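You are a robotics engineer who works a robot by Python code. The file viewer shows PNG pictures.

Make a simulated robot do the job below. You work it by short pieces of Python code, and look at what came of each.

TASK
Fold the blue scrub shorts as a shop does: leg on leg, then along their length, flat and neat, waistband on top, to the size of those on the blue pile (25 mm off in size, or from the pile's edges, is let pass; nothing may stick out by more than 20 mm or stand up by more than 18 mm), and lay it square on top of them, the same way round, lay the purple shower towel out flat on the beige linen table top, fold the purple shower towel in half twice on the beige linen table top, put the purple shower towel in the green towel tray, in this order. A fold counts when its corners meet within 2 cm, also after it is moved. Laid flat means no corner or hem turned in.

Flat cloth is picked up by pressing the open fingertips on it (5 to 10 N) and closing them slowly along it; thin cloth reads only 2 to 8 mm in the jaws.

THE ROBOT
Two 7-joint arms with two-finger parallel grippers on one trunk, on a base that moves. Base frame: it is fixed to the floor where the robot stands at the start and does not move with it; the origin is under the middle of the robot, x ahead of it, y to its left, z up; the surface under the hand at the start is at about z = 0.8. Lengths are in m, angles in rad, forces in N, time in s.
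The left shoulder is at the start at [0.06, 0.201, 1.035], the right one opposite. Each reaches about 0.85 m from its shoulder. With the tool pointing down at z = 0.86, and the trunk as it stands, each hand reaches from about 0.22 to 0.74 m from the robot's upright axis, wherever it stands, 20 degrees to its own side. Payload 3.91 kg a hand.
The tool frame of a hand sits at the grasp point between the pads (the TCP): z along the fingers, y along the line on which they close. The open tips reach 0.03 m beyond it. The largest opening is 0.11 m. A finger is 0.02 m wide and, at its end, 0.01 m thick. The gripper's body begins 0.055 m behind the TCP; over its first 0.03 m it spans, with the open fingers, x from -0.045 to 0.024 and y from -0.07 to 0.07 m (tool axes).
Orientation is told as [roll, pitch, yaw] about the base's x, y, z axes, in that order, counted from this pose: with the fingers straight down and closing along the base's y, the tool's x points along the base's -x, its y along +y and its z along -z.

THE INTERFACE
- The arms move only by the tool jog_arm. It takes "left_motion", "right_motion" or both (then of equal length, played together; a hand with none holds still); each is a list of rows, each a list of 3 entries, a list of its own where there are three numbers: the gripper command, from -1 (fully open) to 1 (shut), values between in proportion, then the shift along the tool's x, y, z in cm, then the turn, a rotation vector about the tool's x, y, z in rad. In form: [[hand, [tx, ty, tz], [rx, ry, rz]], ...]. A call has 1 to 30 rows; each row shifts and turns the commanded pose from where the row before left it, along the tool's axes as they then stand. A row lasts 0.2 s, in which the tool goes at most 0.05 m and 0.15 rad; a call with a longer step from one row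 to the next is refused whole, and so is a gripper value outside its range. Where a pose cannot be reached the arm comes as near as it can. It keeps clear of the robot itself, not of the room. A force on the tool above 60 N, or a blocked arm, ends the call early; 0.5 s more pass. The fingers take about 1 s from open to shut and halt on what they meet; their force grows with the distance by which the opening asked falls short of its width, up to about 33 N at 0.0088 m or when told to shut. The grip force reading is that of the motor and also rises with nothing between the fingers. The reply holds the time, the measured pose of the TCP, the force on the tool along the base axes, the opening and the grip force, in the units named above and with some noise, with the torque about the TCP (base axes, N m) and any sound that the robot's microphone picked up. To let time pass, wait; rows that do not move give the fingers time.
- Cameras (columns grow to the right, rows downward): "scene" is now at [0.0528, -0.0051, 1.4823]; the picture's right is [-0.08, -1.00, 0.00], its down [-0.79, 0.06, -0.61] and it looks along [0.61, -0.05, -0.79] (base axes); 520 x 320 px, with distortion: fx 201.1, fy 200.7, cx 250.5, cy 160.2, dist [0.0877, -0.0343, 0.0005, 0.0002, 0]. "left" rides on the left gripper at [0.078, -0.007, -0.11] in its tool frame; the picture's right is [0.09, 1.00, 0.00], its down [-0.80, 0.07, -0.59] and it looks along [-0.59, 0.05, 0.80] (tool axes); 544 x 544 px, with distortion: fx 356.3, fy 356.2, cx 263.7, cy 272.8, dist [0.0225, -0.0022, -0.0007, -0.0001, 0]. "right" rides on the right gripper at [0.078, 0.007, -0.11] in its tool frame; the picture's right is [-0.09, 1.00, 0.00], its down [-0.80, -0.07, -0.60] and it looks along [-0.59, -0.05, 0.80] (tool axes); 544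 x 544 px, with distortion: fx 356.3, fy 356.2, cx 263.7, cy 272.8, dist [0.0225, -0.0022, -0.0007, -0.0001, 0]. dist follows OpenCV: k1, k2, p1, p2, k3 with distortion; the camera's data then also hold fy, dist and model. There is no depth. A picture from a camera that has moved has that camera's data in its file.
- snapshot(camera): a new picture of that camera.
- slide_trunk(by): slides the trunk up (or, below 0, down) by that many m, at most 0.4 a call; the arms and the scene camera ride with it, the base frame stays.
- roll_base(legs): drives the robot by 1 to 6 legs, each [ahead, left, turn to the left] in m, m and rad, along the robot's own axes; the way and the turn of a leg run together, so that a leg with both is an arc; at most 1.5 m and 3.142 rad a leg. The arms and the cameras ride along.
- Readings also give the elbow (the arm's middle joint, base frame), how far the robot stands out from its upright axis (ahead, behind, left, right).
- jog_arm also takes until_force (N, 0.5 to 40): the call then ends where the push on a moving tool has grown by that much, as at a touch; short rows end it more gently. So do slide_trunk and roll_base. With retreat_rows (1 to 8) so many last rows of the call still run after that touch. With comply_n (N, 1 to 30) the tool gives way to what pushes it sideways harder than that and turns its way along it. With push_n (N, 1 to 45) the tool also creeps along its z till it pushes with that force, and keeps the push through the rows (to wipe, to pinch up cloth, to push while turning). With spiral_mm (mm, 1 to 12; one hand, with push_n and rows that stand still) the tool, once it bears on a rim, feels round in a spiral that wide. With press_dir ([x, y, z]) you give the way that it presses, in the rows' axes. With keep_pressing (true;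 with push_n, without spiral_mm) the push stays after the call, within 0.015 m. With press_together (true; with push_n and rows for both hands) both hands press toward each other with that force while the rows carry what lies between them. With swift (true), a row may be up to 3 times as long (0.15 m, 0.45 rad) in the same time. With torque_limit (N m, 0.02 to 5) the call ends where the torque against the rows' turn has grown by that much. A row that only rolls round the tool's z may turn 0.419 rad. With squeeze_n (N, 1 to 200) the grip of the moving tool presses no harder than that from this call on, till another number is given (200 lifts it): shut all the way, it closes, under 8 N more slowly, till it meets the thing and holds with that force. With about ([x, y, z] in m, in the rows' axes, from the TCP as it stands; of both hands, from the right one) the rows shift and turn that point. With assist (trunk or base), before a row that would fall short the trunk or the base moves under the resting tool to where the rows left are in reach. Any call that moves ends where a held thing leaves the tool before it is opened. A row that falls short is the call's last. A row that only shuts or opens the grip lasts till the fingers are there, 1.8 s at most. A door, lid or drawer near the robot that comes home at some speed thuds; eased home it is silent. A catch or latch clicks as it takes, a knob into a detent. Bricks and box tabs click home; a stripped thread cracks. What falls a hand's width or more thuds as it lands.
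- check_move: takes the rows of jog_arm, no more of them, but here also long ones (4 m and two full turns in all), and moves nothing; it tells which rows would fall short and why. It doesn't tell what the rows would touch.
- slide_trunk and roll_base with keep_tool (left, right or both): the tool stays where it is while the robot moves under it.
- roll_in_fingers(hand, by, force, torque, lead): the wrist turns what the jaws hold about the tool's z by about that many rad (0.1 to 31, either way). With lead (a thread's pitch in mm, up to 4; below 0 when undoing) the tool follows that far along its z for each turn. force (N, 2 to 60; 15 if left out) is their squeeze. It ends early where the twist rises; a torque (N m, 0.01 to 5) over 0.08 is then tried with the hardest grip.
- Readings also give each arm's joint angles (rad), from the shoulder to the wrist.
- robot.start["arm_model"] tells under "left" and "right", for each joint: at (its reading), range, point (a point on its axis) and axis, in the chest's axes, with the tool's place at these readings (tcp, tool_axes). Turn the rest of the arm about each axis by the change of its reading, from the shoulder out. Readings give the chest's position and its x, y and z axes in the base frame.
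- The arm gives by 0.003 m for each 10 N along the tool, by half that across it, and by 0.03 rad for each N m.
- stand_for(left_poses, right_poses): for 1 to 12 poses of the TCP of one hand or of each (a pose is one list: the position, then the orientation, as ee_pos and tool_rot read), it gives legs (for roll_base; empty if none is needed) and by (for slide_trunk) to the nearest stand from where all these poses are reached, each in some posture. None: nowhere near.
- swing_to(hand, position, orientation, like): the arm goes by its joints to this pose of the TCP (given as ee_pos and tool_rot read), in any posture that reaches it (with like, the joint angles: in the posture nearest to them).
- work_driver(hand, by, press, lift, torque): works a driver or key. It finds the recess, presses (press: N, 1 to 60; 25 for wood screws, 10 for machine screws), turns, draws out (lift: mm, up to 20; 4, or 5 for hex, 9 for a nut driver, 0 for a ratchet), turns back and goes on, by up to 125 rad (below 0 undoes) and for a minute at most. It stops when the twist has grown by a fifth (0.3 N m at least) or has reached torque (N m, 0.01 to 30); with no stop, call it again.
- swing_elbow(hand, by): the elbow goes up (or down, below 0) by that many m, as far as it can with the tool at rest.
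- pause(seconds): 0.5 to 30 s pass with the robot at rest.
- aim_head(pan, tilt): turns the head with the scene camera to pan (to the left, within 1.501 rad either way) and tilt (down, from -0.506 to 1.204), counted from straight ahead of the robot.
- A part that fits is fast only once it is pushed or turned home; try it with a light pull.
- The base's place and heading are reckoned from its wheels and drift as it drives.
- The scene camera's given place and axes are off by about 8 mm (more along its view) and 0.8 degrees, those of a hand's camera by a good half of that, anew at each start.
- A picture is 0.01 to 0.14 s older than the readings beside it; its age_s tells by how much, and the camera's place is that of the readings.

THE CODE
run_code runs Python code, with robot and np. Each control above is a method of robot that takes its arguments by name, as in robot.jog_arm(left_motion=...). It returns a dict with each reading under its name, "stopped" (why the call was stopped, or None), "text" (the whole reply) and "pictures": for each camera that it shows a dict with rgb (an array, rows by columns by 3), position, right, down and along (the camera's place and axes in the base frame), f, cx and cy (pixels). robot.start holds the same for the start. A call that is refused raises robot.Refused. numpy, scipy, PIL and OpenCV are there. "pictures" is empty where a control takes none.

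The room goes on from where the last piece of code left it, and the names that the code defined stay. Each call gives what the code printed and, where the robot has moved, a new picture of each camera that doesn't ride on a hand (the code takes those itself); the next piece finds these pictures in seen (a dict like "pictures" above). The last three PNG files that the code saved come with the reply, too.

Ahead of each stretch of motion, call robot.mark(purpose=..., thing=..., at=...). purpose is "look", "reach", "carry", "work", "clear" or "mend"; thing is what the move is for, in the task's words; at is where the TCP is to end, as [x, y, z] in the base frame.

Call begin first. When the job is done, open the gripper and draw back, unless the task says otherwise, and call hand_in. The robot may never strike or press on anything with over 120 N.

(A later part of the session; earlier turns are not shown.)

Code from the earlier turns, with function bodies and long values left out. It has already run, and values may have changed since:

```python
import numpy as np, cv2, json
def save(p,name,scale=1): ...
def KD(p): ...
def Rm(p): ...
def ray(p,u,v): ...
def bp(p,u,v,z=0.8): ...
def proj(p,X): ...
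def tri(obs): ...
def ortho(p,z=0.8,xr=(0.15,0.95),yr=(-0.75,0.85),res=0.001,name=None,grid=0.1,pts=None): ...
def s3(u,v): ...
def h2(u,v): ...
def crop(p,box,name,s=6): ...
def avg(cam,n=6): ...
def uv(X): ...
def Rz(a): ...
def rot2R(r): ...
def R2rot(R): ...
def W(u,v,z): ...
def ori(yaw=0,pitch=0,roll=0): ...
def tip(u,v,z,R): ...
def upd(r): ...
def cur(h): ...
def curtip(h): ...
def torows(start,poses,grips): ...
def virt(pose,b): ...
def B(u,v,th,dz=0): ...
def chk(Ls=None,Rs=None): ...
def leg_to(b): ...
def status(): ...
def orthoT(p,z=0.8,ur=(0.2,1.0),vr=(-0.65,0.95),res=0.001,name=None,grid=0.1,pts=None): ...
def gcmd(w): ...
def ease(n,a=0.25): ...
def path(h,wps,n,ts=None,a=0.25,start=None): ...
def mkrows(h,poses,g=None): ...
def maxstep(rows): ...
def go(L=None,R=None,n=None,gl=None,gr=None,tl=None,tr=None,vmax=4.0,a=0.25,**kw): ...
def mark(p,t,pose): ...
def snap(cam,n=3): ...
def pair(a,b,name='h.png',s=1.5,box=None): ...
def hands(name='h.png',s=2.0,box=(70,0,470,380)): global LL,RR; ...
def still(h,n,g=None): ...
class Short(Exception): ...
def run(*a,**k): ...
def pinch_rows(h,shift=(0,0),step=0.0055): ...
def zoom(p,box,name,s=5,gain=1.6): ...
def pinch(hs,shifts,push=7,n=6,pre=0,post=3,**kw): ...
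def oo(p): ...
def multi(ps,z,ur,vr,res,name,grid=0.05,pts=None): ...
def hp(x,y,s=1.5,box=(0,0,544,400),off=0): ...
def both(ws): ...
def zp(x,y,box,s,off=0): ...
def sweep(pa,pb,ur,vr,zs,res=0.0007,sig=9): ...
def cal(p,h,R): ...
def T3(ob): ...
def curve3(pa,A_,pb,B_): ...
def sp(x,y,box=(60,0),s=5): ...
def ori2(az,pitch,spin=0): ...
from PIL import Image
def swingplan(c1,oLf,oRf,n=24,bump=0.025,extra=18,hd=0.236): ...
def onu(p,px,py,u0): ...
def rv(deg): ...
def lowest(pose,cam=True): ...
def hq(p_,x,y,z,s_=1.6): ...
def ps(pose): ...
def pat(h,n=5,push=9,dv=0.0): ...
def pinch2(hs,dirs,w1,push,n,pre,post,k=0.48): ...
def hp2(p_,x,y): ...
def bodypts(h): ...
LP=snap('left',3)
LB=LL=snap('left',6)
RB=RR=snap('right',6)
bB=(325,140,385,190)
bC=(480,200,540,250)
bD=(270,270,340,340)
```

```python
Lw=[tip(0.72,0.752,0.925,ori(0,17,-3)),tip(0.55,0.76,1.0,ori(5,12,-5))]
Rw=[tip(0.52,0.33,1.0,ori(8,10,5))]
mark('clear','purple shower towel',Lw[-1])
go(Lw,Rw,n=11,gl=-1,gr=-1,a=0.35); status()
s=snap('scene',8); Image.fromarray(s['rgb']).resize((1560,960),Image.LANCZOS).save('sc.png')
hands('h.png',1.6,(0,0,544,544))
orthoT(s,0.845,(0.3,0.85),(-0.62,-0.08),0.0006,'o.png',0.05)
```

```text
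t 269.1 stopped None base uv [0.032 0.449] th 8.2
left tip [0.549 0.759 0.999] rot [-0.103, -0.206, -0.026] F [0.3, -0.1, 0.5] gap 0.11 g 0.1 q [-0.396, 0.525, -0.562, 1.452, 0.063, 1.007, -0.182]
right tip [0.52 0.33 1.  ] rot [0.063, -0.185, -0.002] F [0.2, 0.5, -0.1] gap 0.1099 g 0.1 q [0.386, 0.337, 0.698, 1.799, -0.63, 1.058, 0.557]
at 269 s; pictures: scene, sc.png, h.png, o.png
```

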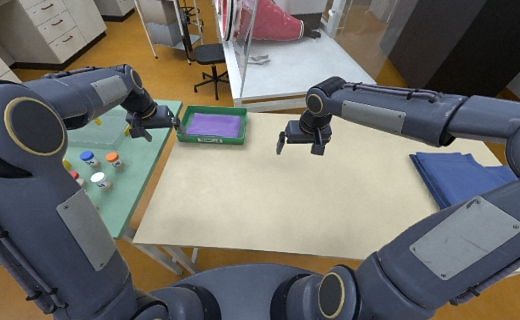

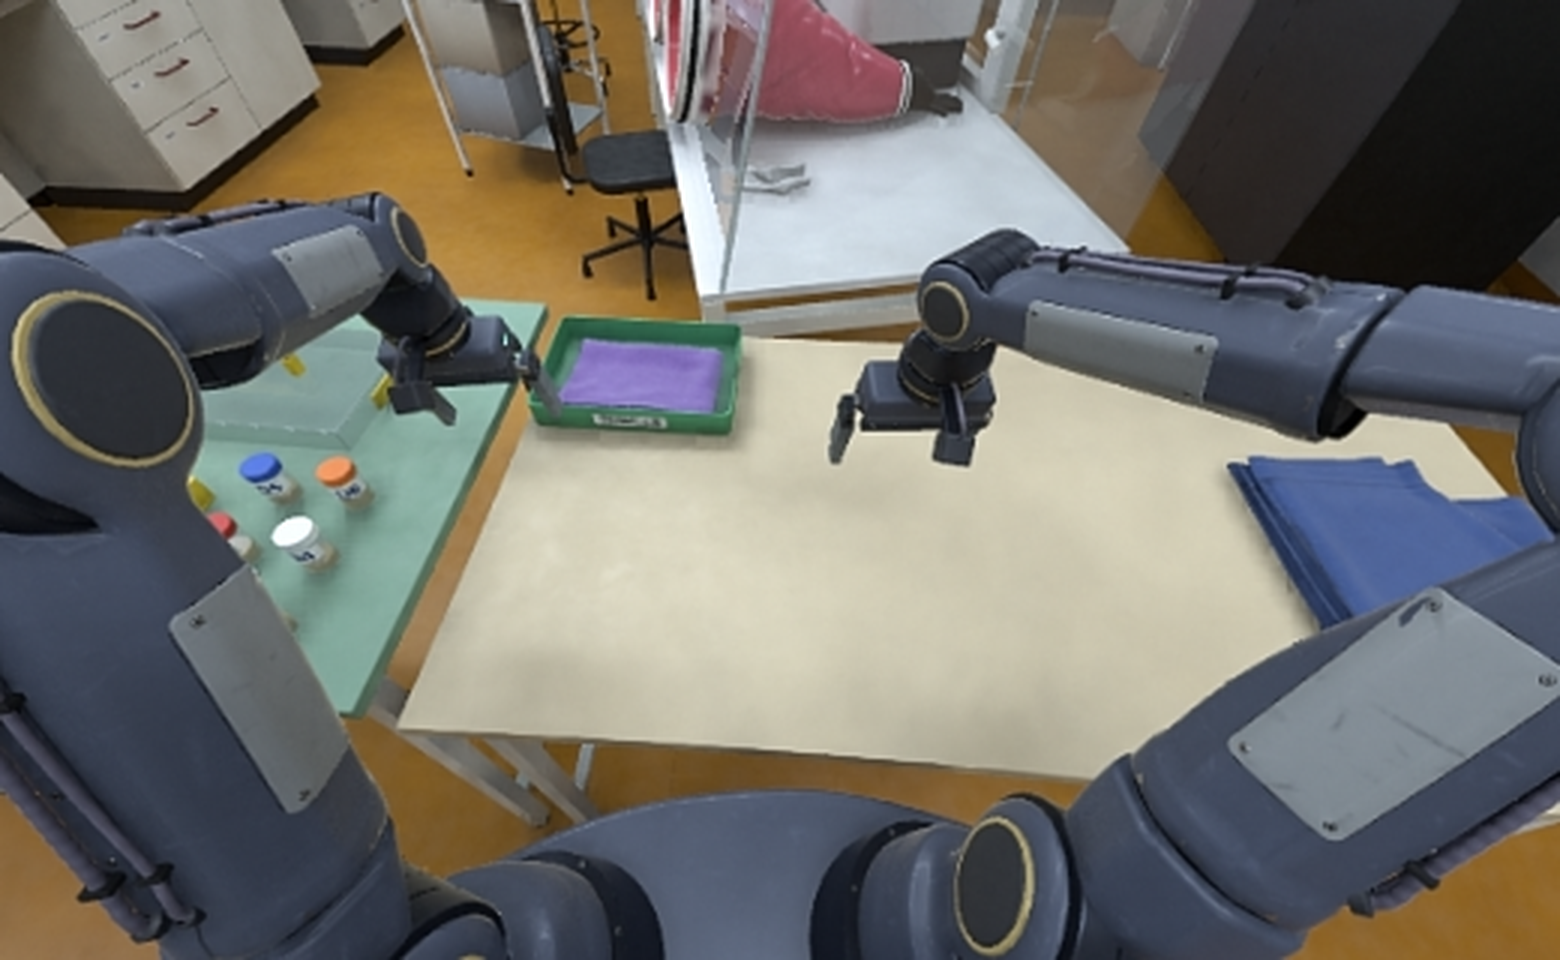

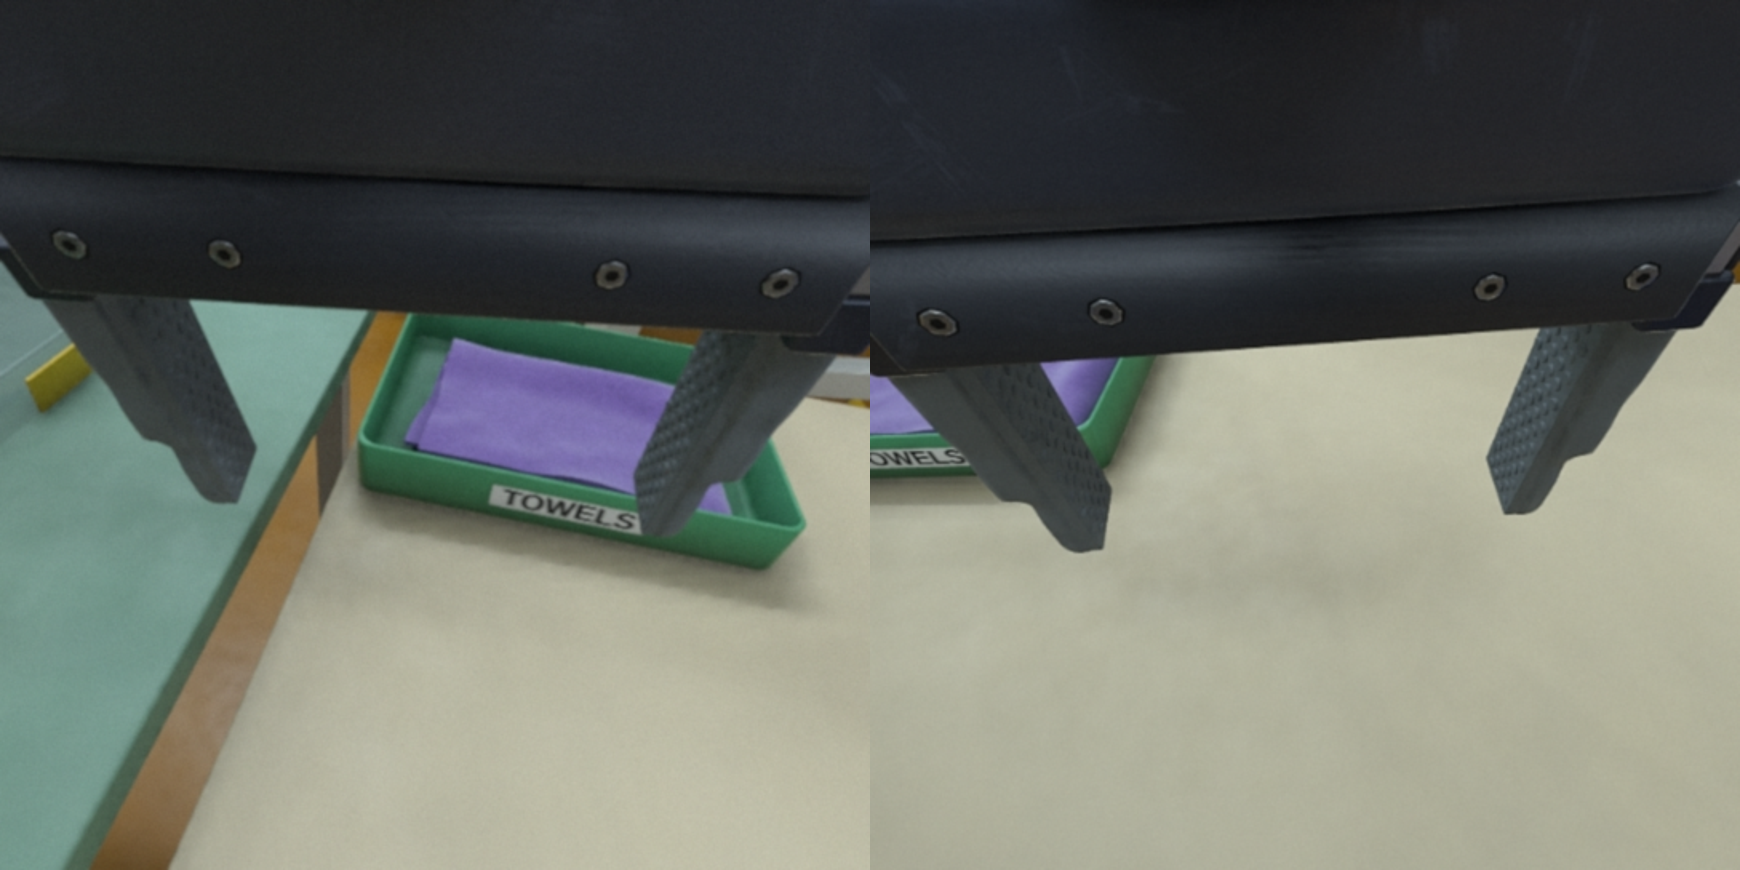

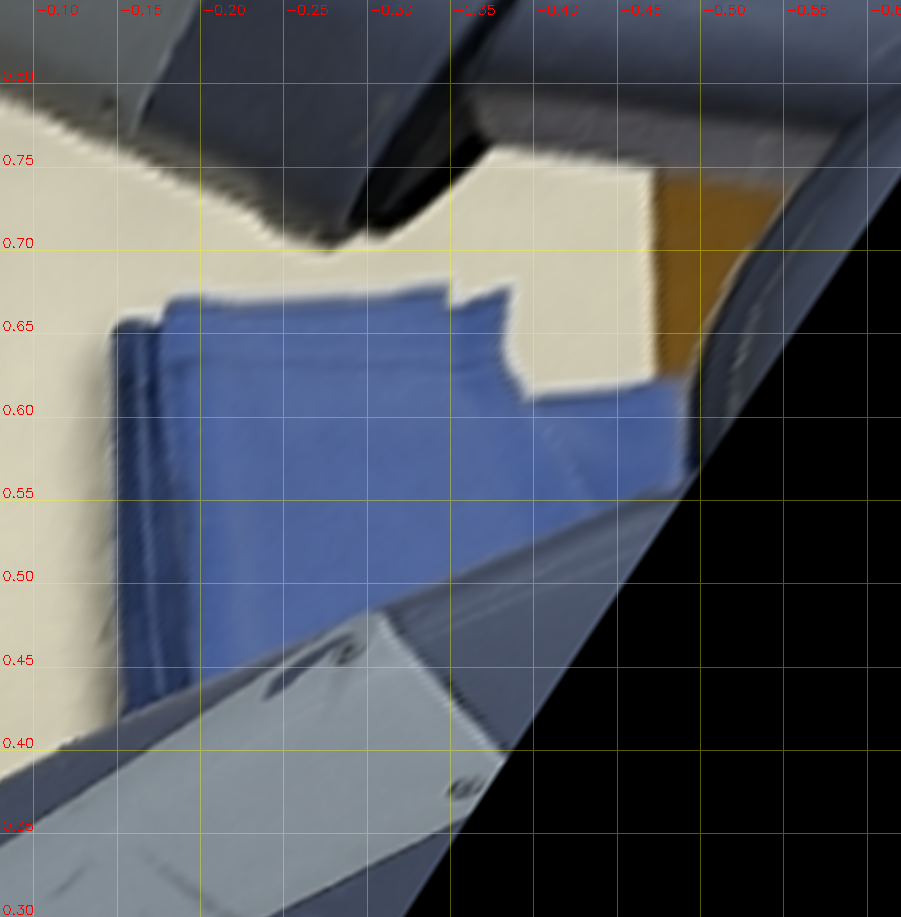

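Request:
hand_in()

```text
Handed in.
```

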